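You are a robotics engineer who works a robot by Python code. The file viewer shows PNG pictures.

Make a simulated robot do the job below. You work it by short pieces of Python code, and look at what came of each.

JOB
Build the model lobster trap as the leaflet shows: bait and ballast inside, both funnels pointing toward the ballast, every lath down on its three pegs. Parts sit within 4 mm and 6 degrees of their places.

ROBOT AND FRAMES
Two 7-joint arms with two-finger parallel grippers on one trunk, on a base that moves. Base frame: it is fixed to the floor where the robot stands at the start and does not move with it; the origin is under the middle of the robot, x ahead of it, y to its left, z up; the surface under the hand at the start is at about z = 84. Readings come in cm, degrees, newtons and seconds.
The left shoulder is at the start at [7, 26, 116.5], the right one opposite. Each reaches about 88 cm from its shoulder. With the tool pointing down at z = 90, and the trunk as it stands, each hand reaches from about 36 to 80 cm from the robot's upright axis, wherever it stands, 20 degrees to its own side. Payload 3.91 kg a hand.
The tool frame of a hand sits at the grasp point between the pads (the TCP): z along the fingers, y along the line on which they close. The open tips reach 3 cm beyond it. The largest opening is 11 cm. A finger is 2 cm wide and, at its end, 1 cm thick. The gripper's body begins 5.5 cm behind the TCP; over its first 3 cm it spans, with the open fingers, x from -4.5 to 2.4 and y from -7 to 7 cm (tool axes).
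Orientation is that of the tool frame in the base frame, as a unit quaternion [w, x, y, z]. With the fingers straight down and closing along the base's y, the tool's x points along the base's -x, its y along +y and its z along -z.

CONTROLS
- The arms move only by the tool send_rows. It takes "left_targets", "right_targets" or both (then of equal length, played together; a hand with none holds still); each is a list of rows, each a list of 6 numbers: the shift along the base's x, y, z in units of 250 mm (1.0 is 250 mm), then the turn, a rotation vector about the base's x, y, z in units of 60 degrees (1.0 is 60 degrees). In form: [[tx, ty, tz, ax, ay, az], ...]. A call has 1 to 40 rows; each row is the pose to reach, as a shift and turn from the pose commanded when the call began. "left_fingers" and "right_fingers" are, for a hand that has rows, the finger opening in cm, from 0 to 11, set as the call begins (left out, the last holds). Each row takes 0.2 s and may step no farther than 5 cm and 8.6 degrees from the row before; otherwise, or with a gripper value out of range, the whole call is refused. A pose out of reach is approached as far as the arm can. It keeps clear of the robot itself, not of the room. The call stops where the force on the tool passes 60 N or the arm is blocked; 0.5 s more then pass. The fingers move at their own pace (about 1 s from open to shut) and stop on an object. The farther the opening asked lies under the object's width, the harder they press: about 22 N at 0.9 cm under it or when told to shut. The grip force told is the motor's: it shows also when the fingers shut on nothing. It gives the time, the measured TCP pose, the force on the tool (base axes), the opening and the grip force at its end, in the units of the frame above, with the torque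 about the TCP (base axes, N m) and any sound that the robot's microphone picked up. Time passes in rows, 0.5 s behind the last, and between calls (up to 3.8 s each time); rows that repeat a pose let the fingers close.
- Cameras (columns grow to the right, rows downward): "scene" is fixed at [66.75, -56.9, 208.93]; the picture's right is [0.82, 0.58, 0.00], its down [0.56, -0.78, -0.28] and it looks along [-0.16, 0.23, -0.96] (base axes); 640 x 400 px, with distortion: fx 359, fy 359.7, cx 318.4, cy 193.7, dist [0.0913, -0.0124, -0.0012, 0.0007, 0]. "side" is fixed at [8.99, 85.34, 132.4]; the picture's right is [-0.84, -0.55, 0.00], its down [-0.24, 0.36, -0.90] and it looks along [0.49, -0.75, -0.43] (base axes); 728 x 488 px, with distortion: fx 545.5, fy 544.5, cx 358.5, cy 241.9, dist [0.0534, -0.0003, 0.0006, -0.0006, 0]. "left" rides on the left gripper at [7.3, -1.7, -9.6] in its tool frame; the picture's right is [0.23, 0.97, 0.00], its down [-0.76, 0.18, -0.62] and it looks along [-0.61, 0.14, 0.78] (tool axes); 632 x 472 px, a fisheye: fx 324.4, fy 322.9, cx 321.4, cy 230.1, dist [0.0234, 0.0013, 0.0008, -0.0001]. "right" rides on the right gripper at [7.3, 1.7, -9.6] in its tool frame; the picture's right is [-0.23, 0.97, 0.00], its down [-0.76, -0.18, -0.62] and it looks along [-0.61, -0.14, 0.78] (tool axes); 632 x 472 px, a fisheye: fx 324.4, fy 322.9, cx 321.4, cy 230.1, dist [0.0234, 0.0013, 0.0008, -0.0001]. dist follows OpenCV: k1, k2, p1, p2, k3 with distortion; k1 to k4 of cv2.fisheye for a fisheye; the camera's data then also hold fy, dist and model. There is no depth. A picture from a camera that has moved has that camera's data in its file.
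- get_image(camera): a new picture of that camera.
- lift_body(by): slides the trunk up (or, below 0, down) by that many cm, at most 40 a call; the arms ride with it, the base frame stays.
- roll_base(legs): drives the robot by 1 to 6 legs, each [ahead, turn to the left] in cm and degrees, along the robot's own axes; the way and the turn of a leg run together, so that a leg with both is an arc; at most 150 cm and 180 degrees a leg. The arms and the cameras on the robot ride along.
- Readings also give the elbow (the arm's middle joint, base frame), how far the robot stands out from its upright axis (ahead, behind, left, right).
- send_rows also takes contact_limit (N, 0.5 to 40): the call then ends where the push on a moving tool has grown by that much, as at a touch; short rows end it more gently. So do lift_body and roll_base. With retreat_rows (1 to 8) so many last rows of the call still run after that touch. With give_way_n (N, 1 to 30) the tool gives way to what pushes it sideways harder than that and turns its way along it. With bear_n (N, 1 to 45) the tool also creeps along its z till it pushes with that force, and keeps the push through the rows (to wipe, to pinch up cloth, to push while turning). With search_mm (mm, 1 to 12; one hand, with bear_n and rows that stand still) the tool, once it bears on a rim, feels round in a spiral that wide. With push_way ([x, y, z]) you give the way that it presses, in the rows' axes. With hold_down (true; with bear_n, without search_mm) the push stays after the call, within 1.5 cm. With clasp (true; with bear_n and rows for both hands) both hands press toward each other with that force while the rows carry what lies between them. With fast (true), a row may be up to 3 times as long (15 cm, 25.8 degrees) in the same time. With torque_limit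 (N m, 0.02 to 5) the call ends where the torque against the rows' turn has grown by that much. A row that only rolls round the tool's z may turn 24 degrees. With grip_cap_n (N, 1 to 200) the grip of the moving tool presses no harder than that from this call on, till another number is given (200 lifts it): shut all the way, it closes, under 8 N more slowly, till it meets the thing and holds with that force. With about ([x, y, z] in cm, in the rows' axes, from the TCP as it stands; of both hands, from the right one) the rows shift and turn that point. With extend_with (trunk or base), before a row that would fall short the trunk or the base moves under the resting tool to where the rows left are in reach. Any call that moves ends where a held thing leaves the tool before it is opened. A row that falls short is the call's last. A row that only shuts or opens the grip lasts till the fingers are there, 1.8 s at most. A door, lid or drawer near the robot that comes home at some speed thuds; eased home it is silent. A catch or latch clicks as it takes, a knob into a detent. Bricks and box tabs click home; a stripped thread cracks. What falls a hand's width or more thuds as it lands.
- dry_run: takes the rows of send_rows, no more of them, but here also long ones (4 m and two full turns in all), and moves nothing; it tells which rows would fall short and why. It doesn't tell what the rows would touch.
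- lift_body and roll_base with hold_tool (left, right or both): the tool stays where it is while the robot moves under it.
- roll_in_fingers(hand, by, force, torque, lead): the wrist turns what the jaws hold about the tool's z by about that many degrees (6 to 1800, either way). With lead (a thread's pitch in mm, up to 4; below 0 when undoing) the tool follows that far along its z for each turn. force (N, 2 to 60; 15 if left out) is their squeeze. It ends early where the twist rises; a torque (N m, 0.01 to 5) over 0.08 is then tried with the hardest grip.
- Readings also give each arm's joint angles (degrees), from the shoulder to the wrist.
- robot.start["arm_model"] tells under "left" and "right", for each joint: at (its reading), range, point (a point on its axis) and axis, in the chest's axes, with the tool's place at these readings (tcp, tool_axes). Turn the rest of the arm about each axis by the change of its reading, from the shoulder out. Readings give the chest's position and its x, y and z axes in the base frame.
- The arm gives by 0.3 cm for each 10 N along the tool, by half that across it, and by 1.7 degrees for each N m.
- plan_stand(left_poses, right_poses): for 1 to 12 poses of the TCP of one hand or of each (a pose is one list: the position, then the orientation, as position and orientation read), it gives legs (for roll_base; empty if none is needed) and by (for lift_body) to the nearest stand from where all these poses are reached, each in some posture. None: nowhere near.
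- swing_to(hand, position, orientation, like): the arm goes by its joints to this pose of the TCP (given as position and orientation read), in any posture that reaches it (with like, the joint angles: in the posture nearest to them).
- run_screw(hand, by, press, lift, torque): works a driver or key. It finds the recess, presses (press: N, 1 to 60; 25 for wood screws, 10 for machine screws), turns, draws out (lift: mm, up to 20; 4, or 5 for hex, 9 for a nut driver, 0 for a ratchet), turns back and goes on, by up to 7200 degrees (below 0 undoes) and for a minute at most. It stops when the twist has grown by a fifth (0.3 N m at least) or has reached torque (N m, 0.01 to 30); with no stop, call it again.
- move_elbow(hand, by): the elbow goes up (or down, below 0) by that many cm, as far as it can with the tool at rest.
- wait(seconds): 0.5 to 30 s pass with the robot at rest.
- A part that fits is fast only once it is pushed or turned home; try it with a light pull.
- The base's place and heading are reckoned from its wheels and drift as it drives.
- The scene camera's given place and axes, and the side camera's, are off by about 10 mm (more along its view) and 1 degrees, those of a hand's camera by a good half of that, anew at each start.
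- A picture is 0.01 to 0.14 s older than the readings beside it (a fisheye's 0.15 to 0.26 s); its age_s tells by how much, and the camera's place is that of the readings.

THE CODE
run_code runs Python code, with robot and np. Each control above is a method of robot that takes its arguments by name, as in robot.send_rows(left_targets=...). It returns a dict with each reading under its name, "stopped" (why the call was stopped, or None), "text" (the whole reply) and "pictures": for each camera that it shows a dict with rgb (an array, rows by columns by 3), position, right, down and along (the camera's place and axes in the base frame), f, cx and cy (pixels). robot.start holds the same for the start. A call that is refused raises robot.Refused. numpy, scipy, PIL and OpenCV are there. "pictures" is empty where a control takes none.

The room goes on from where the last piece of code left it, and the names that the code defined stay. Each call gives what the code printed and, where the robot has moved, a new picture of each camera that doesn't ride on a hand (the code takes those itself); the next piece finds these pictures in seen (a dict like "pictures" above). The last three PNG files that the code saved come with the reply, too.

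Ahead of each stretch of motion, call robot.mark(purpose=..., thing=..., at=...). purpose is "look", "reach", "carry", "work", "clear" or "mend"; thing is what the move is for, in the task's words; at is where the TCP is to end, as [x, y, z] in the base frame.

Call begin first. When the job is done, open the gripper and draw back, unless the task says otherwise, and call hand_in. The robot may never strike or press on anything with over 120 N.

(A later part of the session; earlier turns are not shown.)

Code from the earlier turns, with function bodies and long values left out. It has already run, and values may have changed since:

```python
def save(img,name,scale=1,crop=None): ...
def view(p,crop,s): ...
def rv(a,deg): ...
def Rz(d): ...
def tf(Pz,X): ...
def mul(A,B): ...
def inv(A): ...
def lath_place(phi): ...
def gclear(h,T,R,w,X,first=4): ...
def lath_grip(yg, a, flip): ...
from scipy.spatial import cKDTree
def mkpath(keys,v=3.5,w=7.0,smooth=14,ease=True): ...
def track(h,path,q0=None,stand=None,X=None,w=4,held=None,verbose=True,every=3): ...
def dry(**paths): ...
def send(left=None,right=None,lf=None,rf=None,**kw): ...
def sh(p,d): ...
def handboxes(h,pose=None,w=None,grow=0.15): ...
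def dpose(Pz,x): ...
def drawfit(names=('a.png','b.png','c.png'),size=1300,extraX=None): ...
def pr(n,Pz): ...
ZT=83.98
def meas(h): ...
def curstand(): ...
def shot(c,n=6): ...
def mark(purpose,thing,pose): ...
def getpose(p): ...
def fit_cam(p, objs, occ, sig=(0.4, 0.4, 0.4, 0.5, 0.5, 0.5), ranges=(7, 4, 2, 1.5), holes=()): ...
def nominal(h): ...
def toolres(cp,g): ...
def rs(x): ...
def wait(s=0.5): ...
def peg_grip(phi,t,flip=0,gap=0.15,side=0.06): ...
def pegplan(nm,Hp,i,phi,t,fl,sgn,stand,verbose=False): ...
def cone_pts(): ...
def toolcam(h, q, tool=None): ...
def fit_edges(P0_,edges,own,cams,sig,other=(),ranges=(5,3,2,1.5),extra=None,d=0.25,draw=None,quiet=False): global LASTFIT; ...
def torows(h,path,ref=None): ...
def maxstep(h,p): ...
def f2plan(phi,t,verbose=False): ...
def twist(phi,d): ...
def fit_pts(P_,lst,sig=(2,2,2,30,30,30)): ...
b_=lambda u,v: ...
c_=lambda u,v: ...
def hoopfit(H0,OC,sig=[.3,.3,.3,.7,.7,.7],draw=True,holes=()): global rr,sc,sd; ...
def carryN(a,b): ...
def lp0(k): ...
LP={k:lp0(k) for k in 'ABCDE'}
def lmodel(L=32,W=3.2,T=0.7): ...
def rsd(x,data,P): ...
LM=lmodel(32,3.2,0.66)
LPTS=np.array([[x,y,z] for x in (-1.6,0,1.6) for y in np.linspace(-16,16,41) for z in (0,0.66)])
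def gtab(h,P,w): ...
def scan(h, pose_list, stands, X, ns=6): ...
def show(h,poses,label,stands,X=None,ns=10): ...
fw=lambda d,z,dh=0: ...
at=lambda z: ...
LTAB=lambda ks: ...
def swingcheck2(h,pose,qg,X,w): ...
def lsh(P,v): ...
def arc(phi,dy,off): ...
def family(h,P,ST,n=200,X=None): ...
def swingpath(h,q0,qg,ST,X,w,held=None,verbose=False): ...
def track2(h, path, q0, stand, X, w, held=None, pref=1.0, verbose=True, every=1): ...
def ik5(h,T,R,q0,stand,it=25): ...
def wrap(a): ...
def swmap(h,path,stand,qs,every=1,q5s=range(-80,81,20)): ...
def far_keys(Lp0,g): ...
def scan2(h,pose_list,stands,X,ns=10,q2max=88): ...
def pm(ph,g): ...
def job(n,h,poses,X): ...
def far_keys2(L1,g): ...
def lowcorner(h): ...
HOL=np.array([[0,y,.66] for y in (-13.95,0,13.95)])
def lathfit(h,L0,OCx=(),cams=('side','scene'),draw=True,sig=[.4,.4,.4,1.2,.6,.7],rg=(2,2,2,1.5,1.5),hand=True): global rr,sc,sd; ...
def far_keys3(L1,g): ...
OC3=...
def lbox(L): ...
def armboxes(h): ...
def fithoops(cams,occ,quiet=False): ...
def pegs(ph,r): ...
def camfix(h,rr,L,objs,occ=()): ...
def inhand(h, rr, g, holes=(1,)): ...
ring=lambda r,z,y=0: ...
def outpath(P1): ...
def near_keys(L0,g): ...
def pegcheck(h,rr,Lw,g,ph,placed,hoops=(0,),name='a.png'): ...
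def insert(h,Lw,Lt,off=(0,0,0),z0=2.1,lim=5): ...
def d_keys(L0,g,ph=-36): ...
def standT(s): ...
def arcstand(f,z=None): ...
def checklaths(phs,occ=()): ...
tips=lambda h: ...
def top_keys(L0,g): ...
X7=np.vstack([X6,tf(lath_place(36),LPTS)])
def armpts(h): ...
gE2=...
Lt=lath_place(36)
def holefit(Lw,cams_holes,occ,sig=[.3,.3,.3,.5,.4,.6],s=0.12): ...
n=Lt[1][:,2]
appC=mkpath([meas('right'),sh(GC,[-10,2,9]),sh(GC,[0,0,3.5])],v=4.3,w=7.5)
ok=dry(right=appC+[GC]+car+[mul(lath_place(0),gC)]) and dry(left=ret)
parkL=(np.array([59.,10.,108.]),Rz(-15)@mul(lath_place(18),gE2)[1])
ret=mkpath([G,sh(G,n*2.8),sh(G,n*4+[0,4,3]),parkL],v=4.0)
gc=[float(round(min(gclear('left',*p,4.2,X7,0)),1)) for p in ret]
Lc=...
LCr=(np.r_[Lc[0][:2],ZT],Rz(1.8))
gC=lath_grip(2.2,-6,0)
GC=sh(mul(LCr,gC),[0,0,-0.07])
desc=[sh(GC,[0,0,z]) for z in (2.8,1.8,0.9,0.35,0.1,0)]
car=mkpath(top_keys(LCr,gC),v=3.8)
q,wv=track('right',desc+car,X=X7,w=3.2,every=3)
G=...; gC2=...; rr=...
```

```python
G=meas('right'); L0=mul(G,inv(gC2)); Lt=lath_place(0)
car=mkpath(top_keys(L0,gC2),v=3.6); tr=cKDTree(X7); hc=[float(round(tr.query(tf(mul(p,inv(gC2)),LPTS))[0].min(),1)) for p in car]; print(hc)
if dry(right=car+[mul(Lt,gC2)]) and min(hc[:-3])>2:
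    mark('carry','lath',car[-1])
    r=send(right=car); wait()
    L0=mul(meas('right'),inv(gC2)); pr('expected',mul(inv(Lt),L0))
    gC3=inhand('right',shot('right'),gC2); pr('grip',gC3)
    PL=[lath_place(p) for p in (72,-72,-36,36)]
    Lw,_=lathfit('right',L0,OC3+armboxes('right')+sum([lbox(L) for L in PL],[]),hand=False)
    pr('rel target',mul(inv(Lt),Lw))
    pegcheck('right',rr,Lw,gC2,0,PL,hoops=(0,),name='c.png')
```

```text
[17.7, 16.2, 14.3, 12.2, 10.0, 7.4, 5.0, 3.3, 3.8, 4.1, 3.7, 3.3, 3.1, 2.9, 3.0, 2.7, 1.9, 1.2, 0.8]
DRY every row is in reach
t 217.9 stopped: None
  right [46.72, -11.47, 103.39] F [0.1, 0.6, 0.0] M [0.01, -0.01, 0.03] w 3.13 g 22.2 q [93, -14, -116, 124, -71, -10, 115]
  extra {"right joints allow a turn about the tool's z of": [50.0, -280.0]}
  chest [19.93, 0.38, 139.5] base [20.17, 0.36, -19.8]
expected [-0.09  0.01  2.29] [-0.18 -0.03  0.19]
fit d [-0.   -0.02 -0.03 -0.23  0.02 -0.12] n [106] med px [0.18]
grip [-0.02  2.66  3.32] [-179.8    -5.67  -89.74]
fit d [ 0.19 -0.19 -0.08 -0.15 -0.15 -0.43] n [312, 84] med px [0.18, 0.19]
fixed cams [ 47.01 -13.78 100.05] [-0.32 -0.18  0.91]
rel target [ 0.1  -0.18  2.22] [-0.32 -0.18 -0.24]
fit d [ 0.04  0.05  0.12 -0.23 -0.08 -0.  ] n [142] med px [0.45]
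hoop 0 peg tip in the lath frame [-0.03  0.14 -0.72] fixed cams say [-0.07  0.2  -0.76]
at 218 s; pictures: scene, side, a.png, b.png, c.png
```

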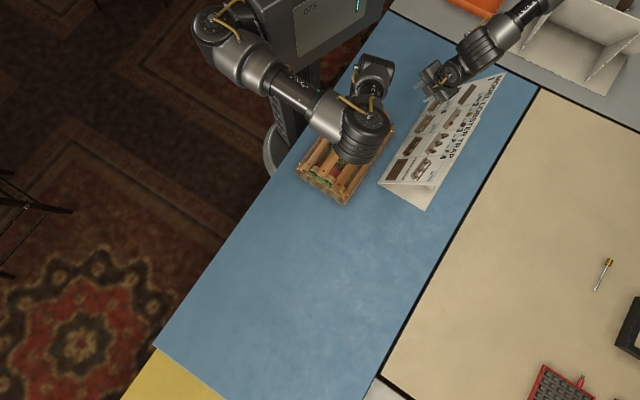

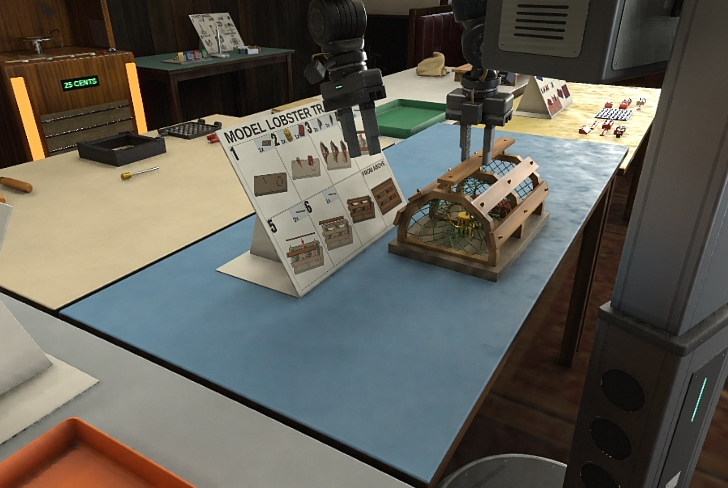

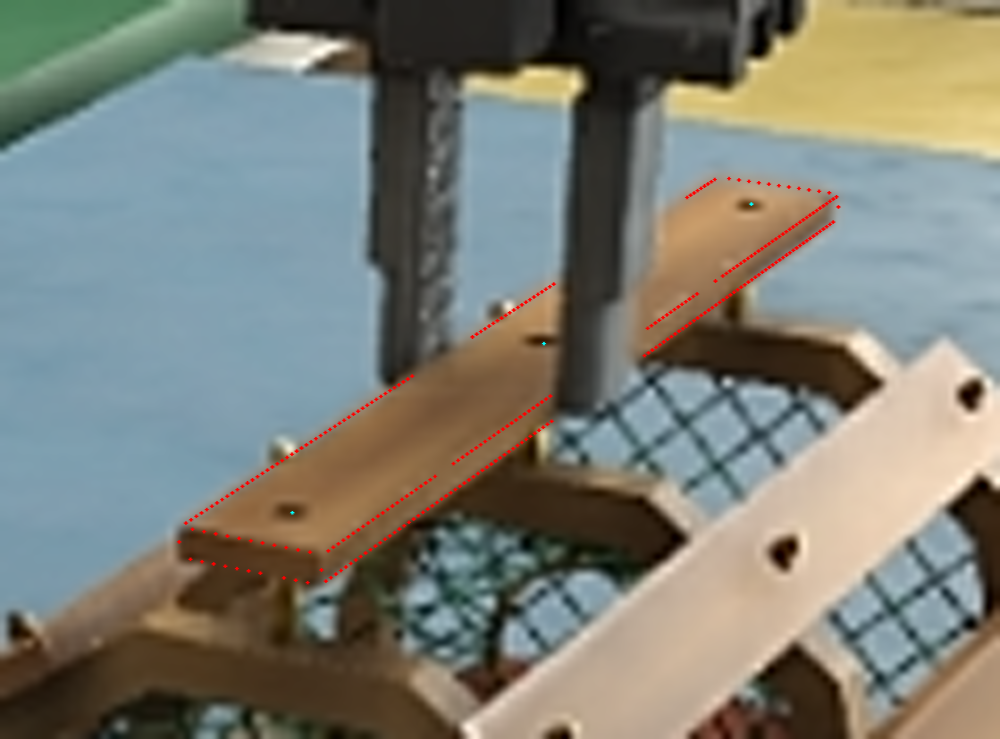

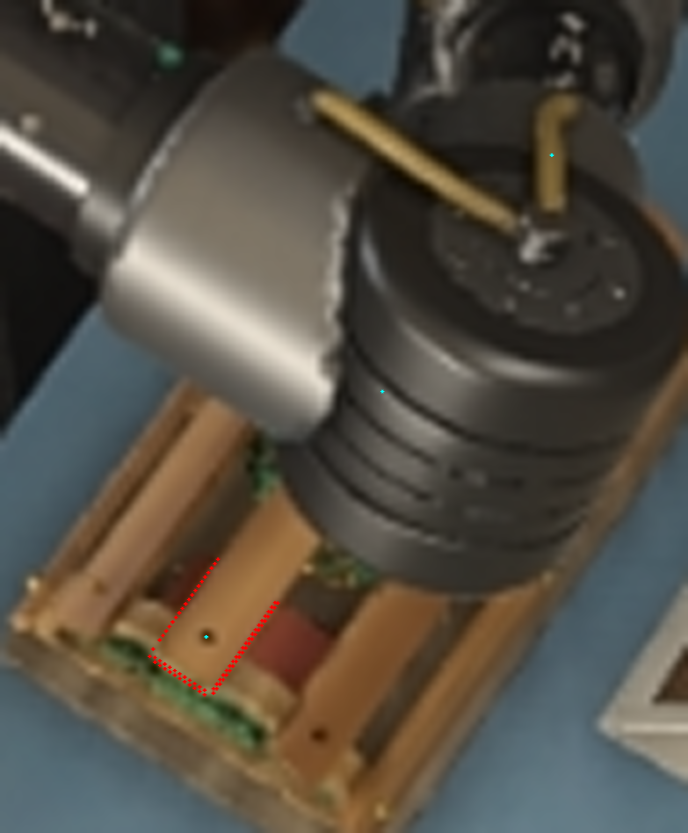

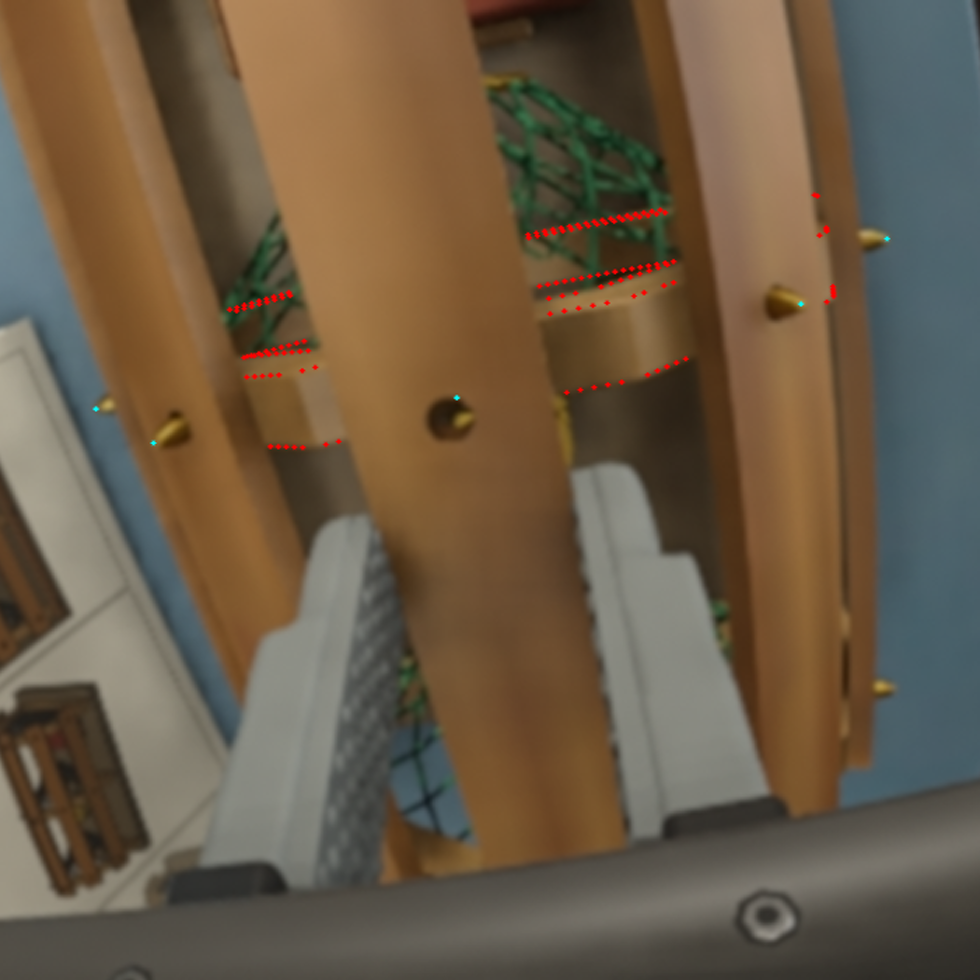

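```python
Lw=dpose(Lt,np.array([0.09,-0.15,2.21,-0.3,-0.1,-0.18]))
d=insert('right',Lw,Lt,(0.01,0,0),z0=2.0)
Lw2,_=lathfit('right',lsh(Lt,[0,0,max(0,d[2])]),OC3+armboxes('right')+sum([lbox(L) for L in PL],[]),hand=False)
pr('rel target',mul(inv(Lt),Lw2)); save(view(rr,(150,60,480,340),3),'c.png')
```

```text
t 221.1 stopped: stopped in row 10 (right hand): the force on the tool changed by as much as was asked; the commanded pose now lies on the row's line, as far along as the tool got
  right [46.77, -11.33, 101.38] F [-0.8, 0.3, -0.3] M [-0.06, -0.01, 0.0] w 3.13 g 21.6 q [90, -14, -119, 121, -71, -12, 112]
  extra {"right joints allow a turn about the tool's z of": [60.0, -280.0], 'stopped in row 10 (right hand)': "the force on the tool changed by as much as was asked; the commanded pose now lies on the row's line, as far along as the tool got"}
  chest [19.91, 0.38, 139.5] base [20.17, 0.36, -19.8]
tool rel [0.12 0.03 0.17] F lath frame [-0.8  0.3 -0.3]
fit d [ 0.11 -0.01 -0.07 -0.03 -0.19 -0.14] n [312, 82] med px [0.2, 0.33]
fixed cams [ 47.01 -13.61  97.94] [-0.03 -0.19  1.02]
rel target [ 0.11 -0.01  0.11] [-0.03 -0.19 -0.14]
at 221 s; pictures: scene, side, a.png, b.png, c.png
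```

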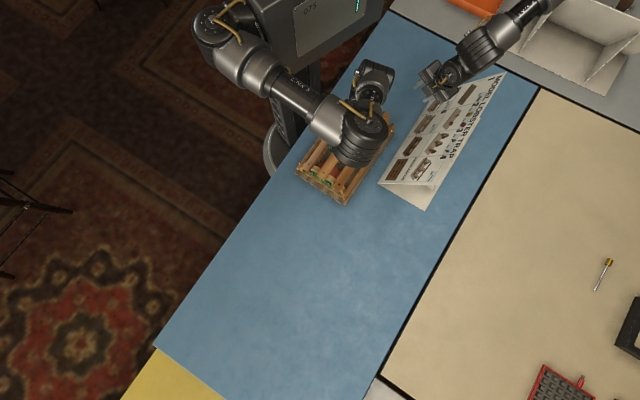

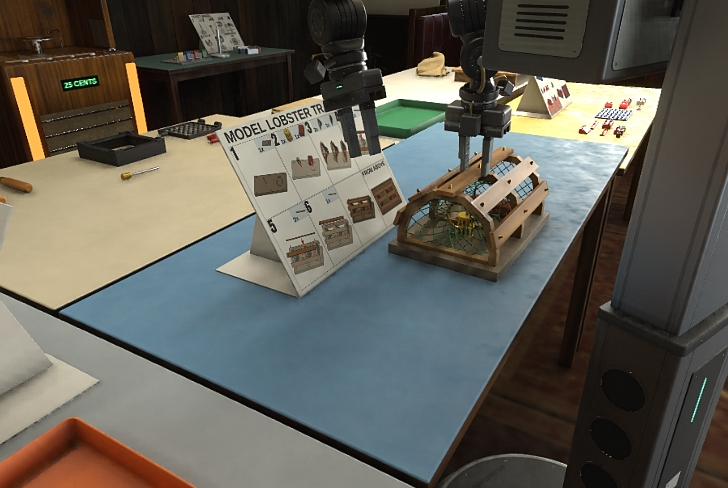

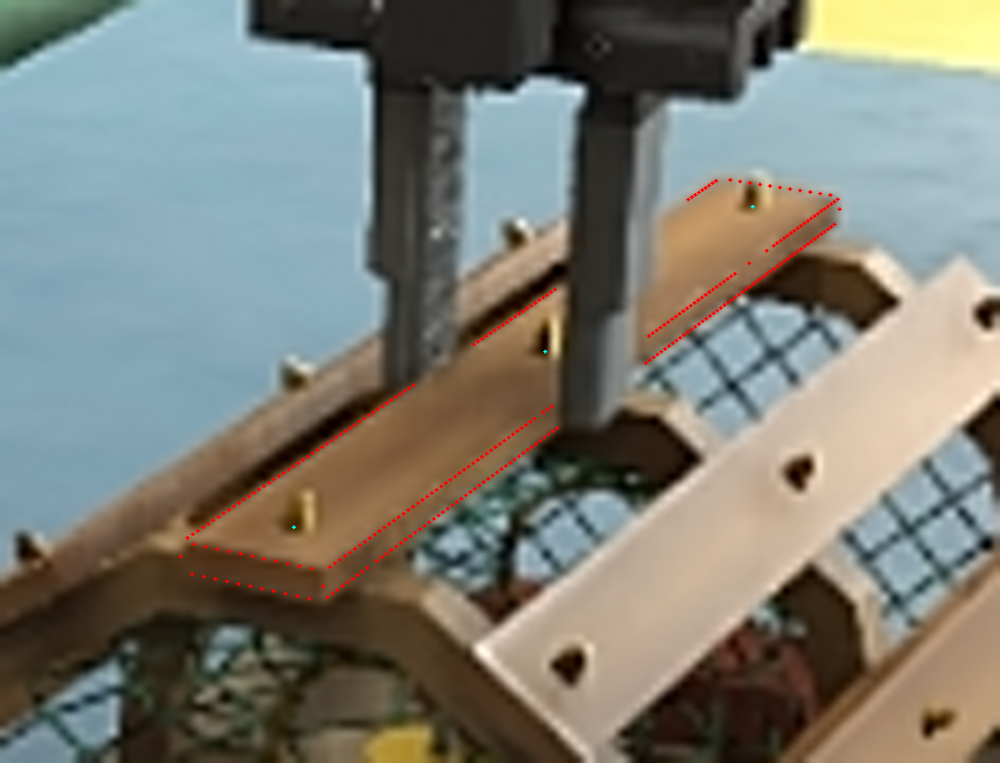

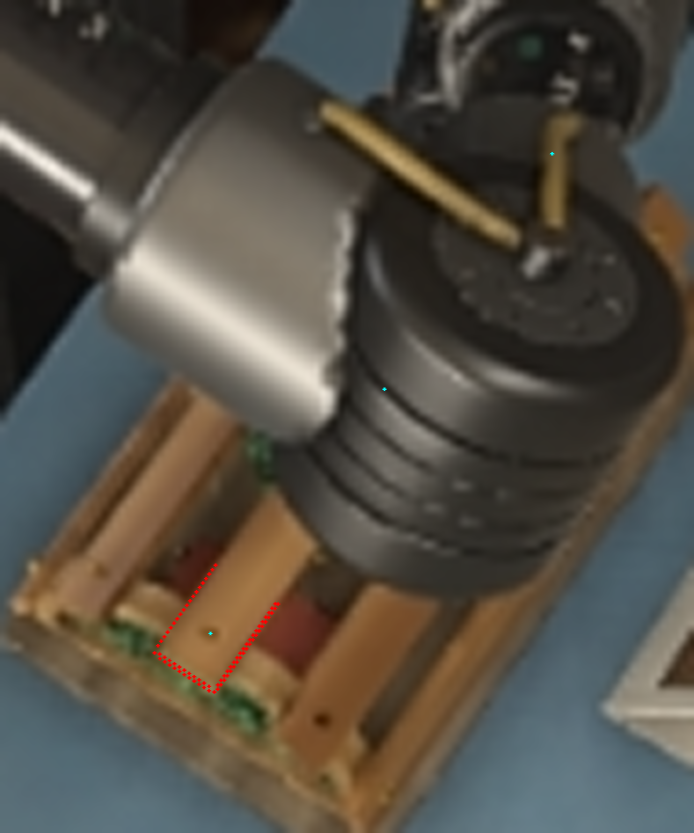

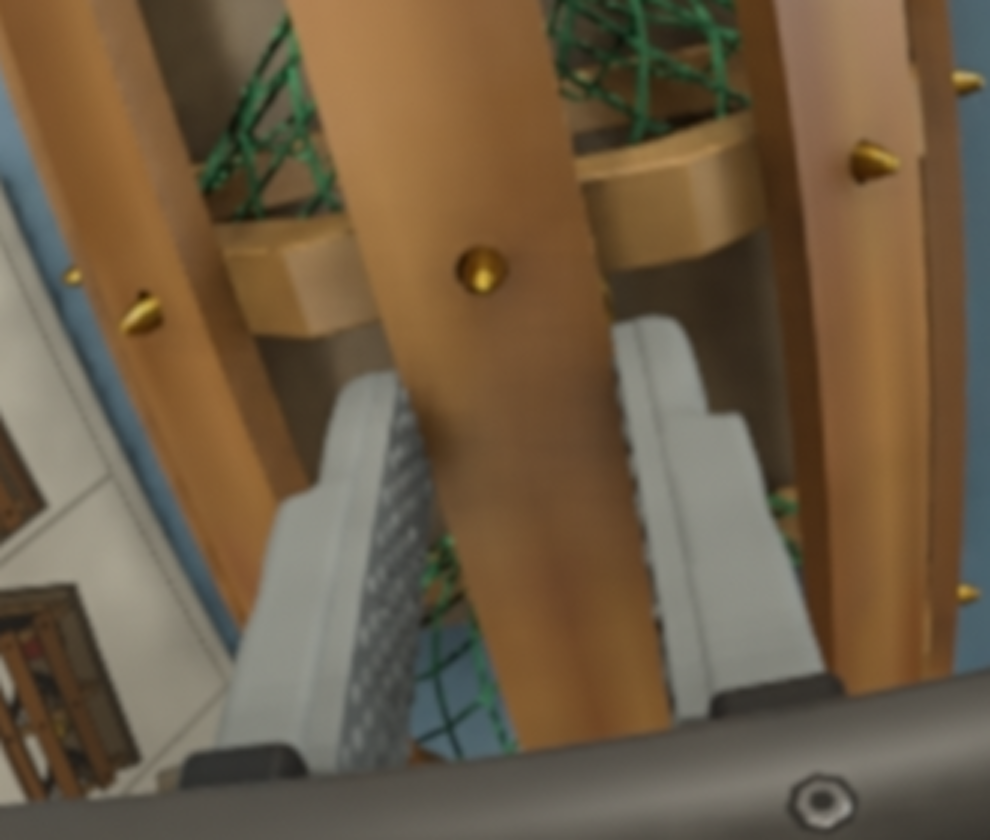

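```python
G=meas('right'); X8=np.vstack([X7,tf(Lt,LPTS)])
parkR=(np.array([49.,-40.,107.]),Rz(-10)@rv([1,0,0],12)@G[1])
ret=mkpath([G,sh(G,[0,-0.2,3]),sh(G,[0.3,-5,5.5]),parkR],v=4.0); gc=[float(round(min(gclear('right',*p,4.4,X8,0)),1)) for p in ret]; print(len(ret),gc)
if dry(right=ret) and min(gc[1:])>2:
    mark('clear','lath',parkR)
    r=send(right=[sh(G,[0,0,0.02])],rf=4.3)
    r=send(right=ret,rf=4.8); wait(2.0)
    sd=shot('side',16); sc=shot('scene',16); rr=shot('right'); ll=shot('left')
    oc=armboxes('left')+armboxes('right')+handboxes('left')+handboxes('right')
    checklaths((72,-72,-36,36,0),oc)
    fithoops([sd,sc],oc+sum([lbox(lath_place(p)) for p in (72,-72,-36,36,0)],[]),quiet=True)
    save(view(sd,(370,120,570,300),5),'a.png'); save(view(sc,(280,80,410,220),7),'b.png'); save(np.hstack([ll['rgb'],rr['rgb']]),'c.png',1.3)
```

```text
10 [1.7, 4.0, 5.2, 5.4, 5.2, 4.8, 5.7, 7.4, 9.3, 10.2]
DRY every row is in reach
t 221.6 stopped: None
  right [46.81, -11.33, 101.36] F [0.4, -0.1, -0.6] M [0.02, -0.01, 0.05] w 4.32 g 0.1 q [90, -14, -119, 121, -71, -12, 112]
  extra {"right joints allow a turn about the tool's z of": [60.0, -280.0]}
  chest [19.94, 0.38, 139.5] base [20.17, 0.36, -19.8]
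t 224.0 stopped: None
  right [48.54, -40.68, 106.91] F [0.3, 0.1, 0.5] M [0.02, 0.02, 0.02] w 4.8 g 0.0 q [100, 48, -120, 126, -62, -5, 64]
  extra {"right joints allow a turn about the tool's z of": [100.0, -230.0]}
  chest [19.91, 0.2, 139.53] base [20.17, 0.37, -19.8]
lath 72 [-0.02  0.05  0.08] [-0.05 -0.07  0.06]
lath -72 [0.05 0.2  0.16] [-0.07  0.1   0.07]
lath -36 [-0.02  0.04  0.09] [-0.07 -0.24  0.06]
lath 36 [0.09 0.01 0.13] [-0.26 -0.79 -0.15]
lath 0 [0.08 0.05 0.13] [-0.04 -0.36 -0.06]
1 [ 0.04  0.06 -0.02] [0.08 0.01 0.08]
0 [ 0.03  0.04 -0.01] [-0.04  0.1   0.05]
-1 [ 0.05 -0.02  0.03] [-0.07  0.03 -0.02]
at 226 s; pictures: scene, side, a.png, b.png, c.png
```

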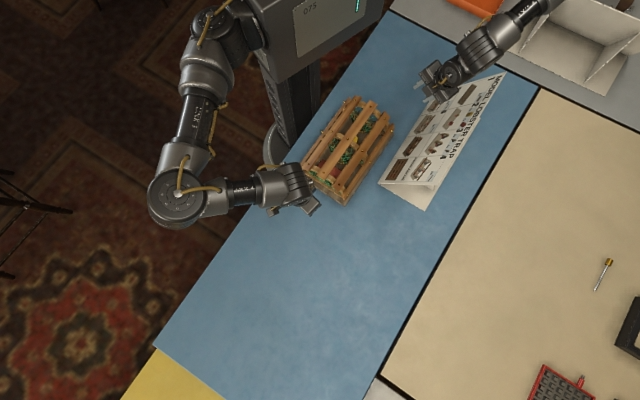

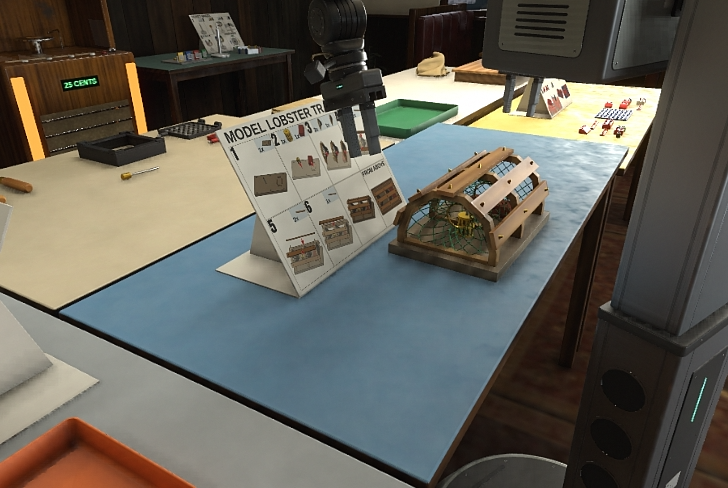

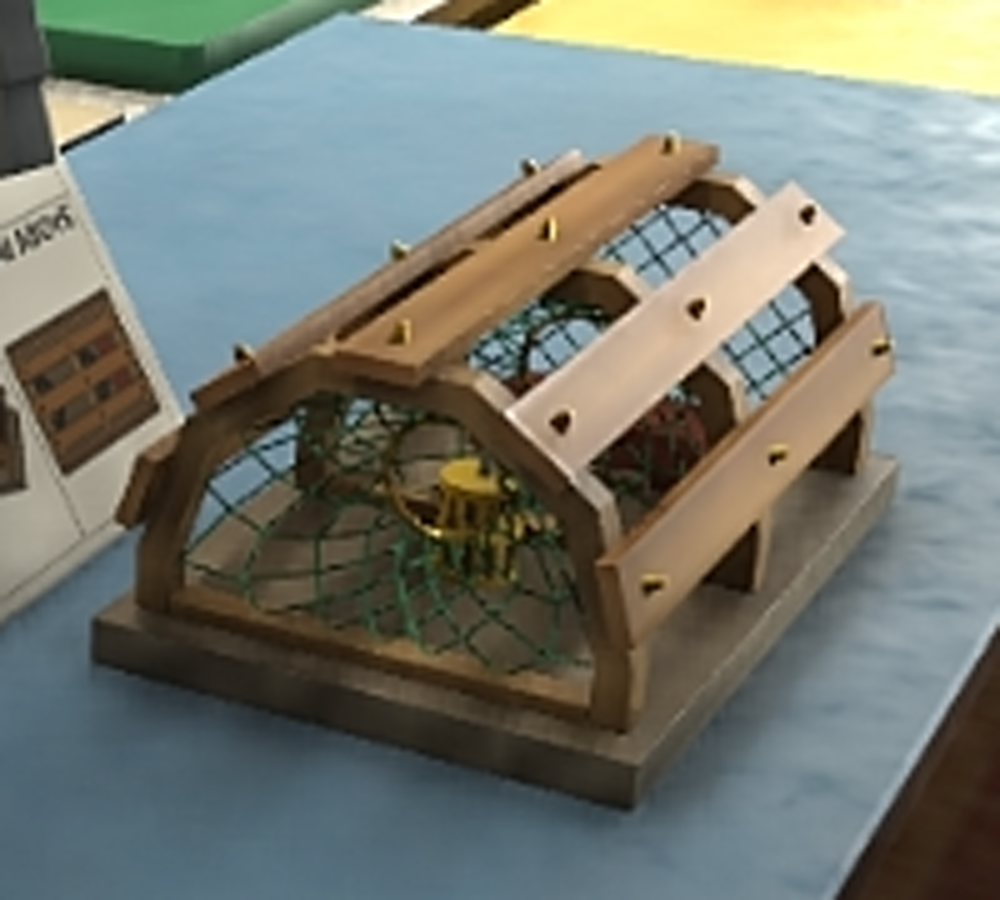

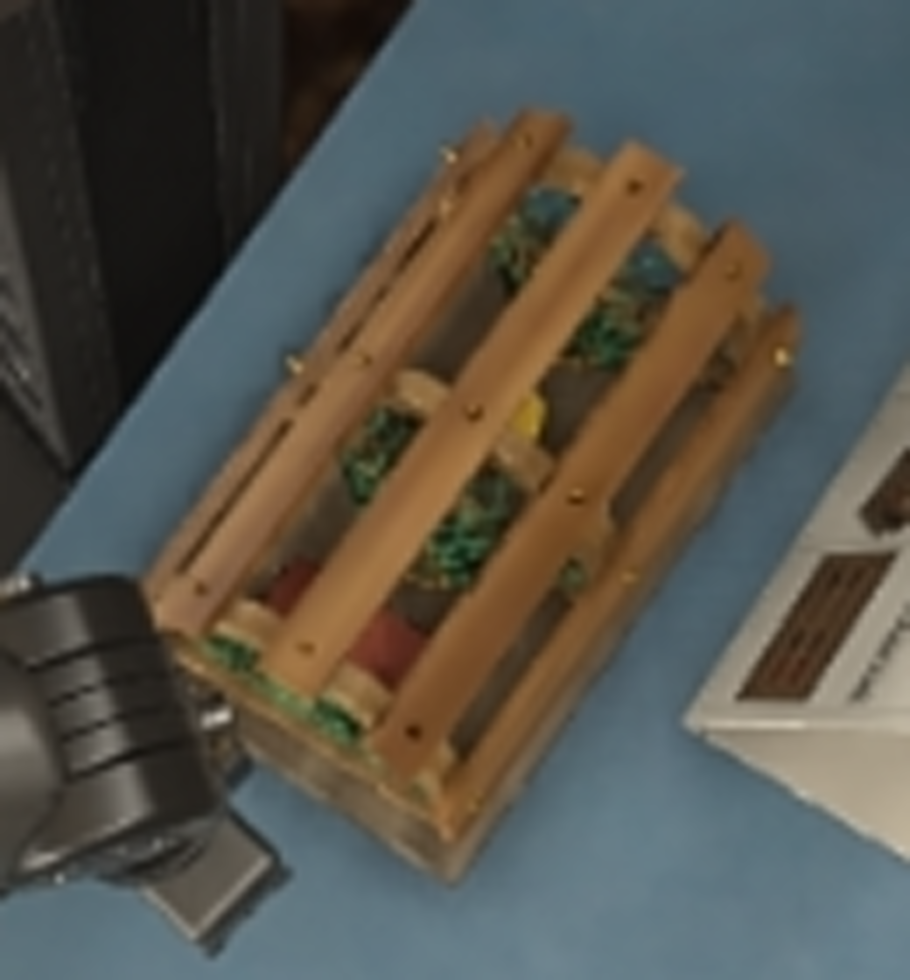

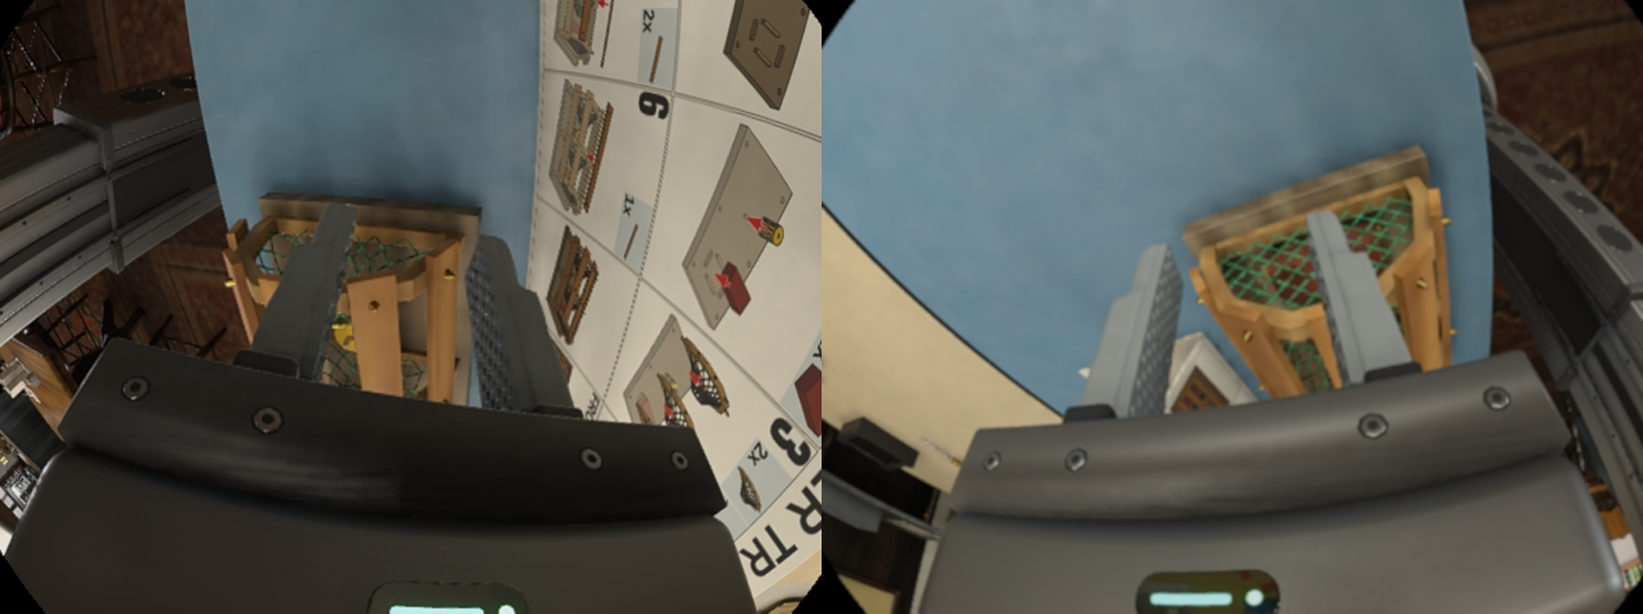

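Request:
hand_in()

```text
Handed in.
```

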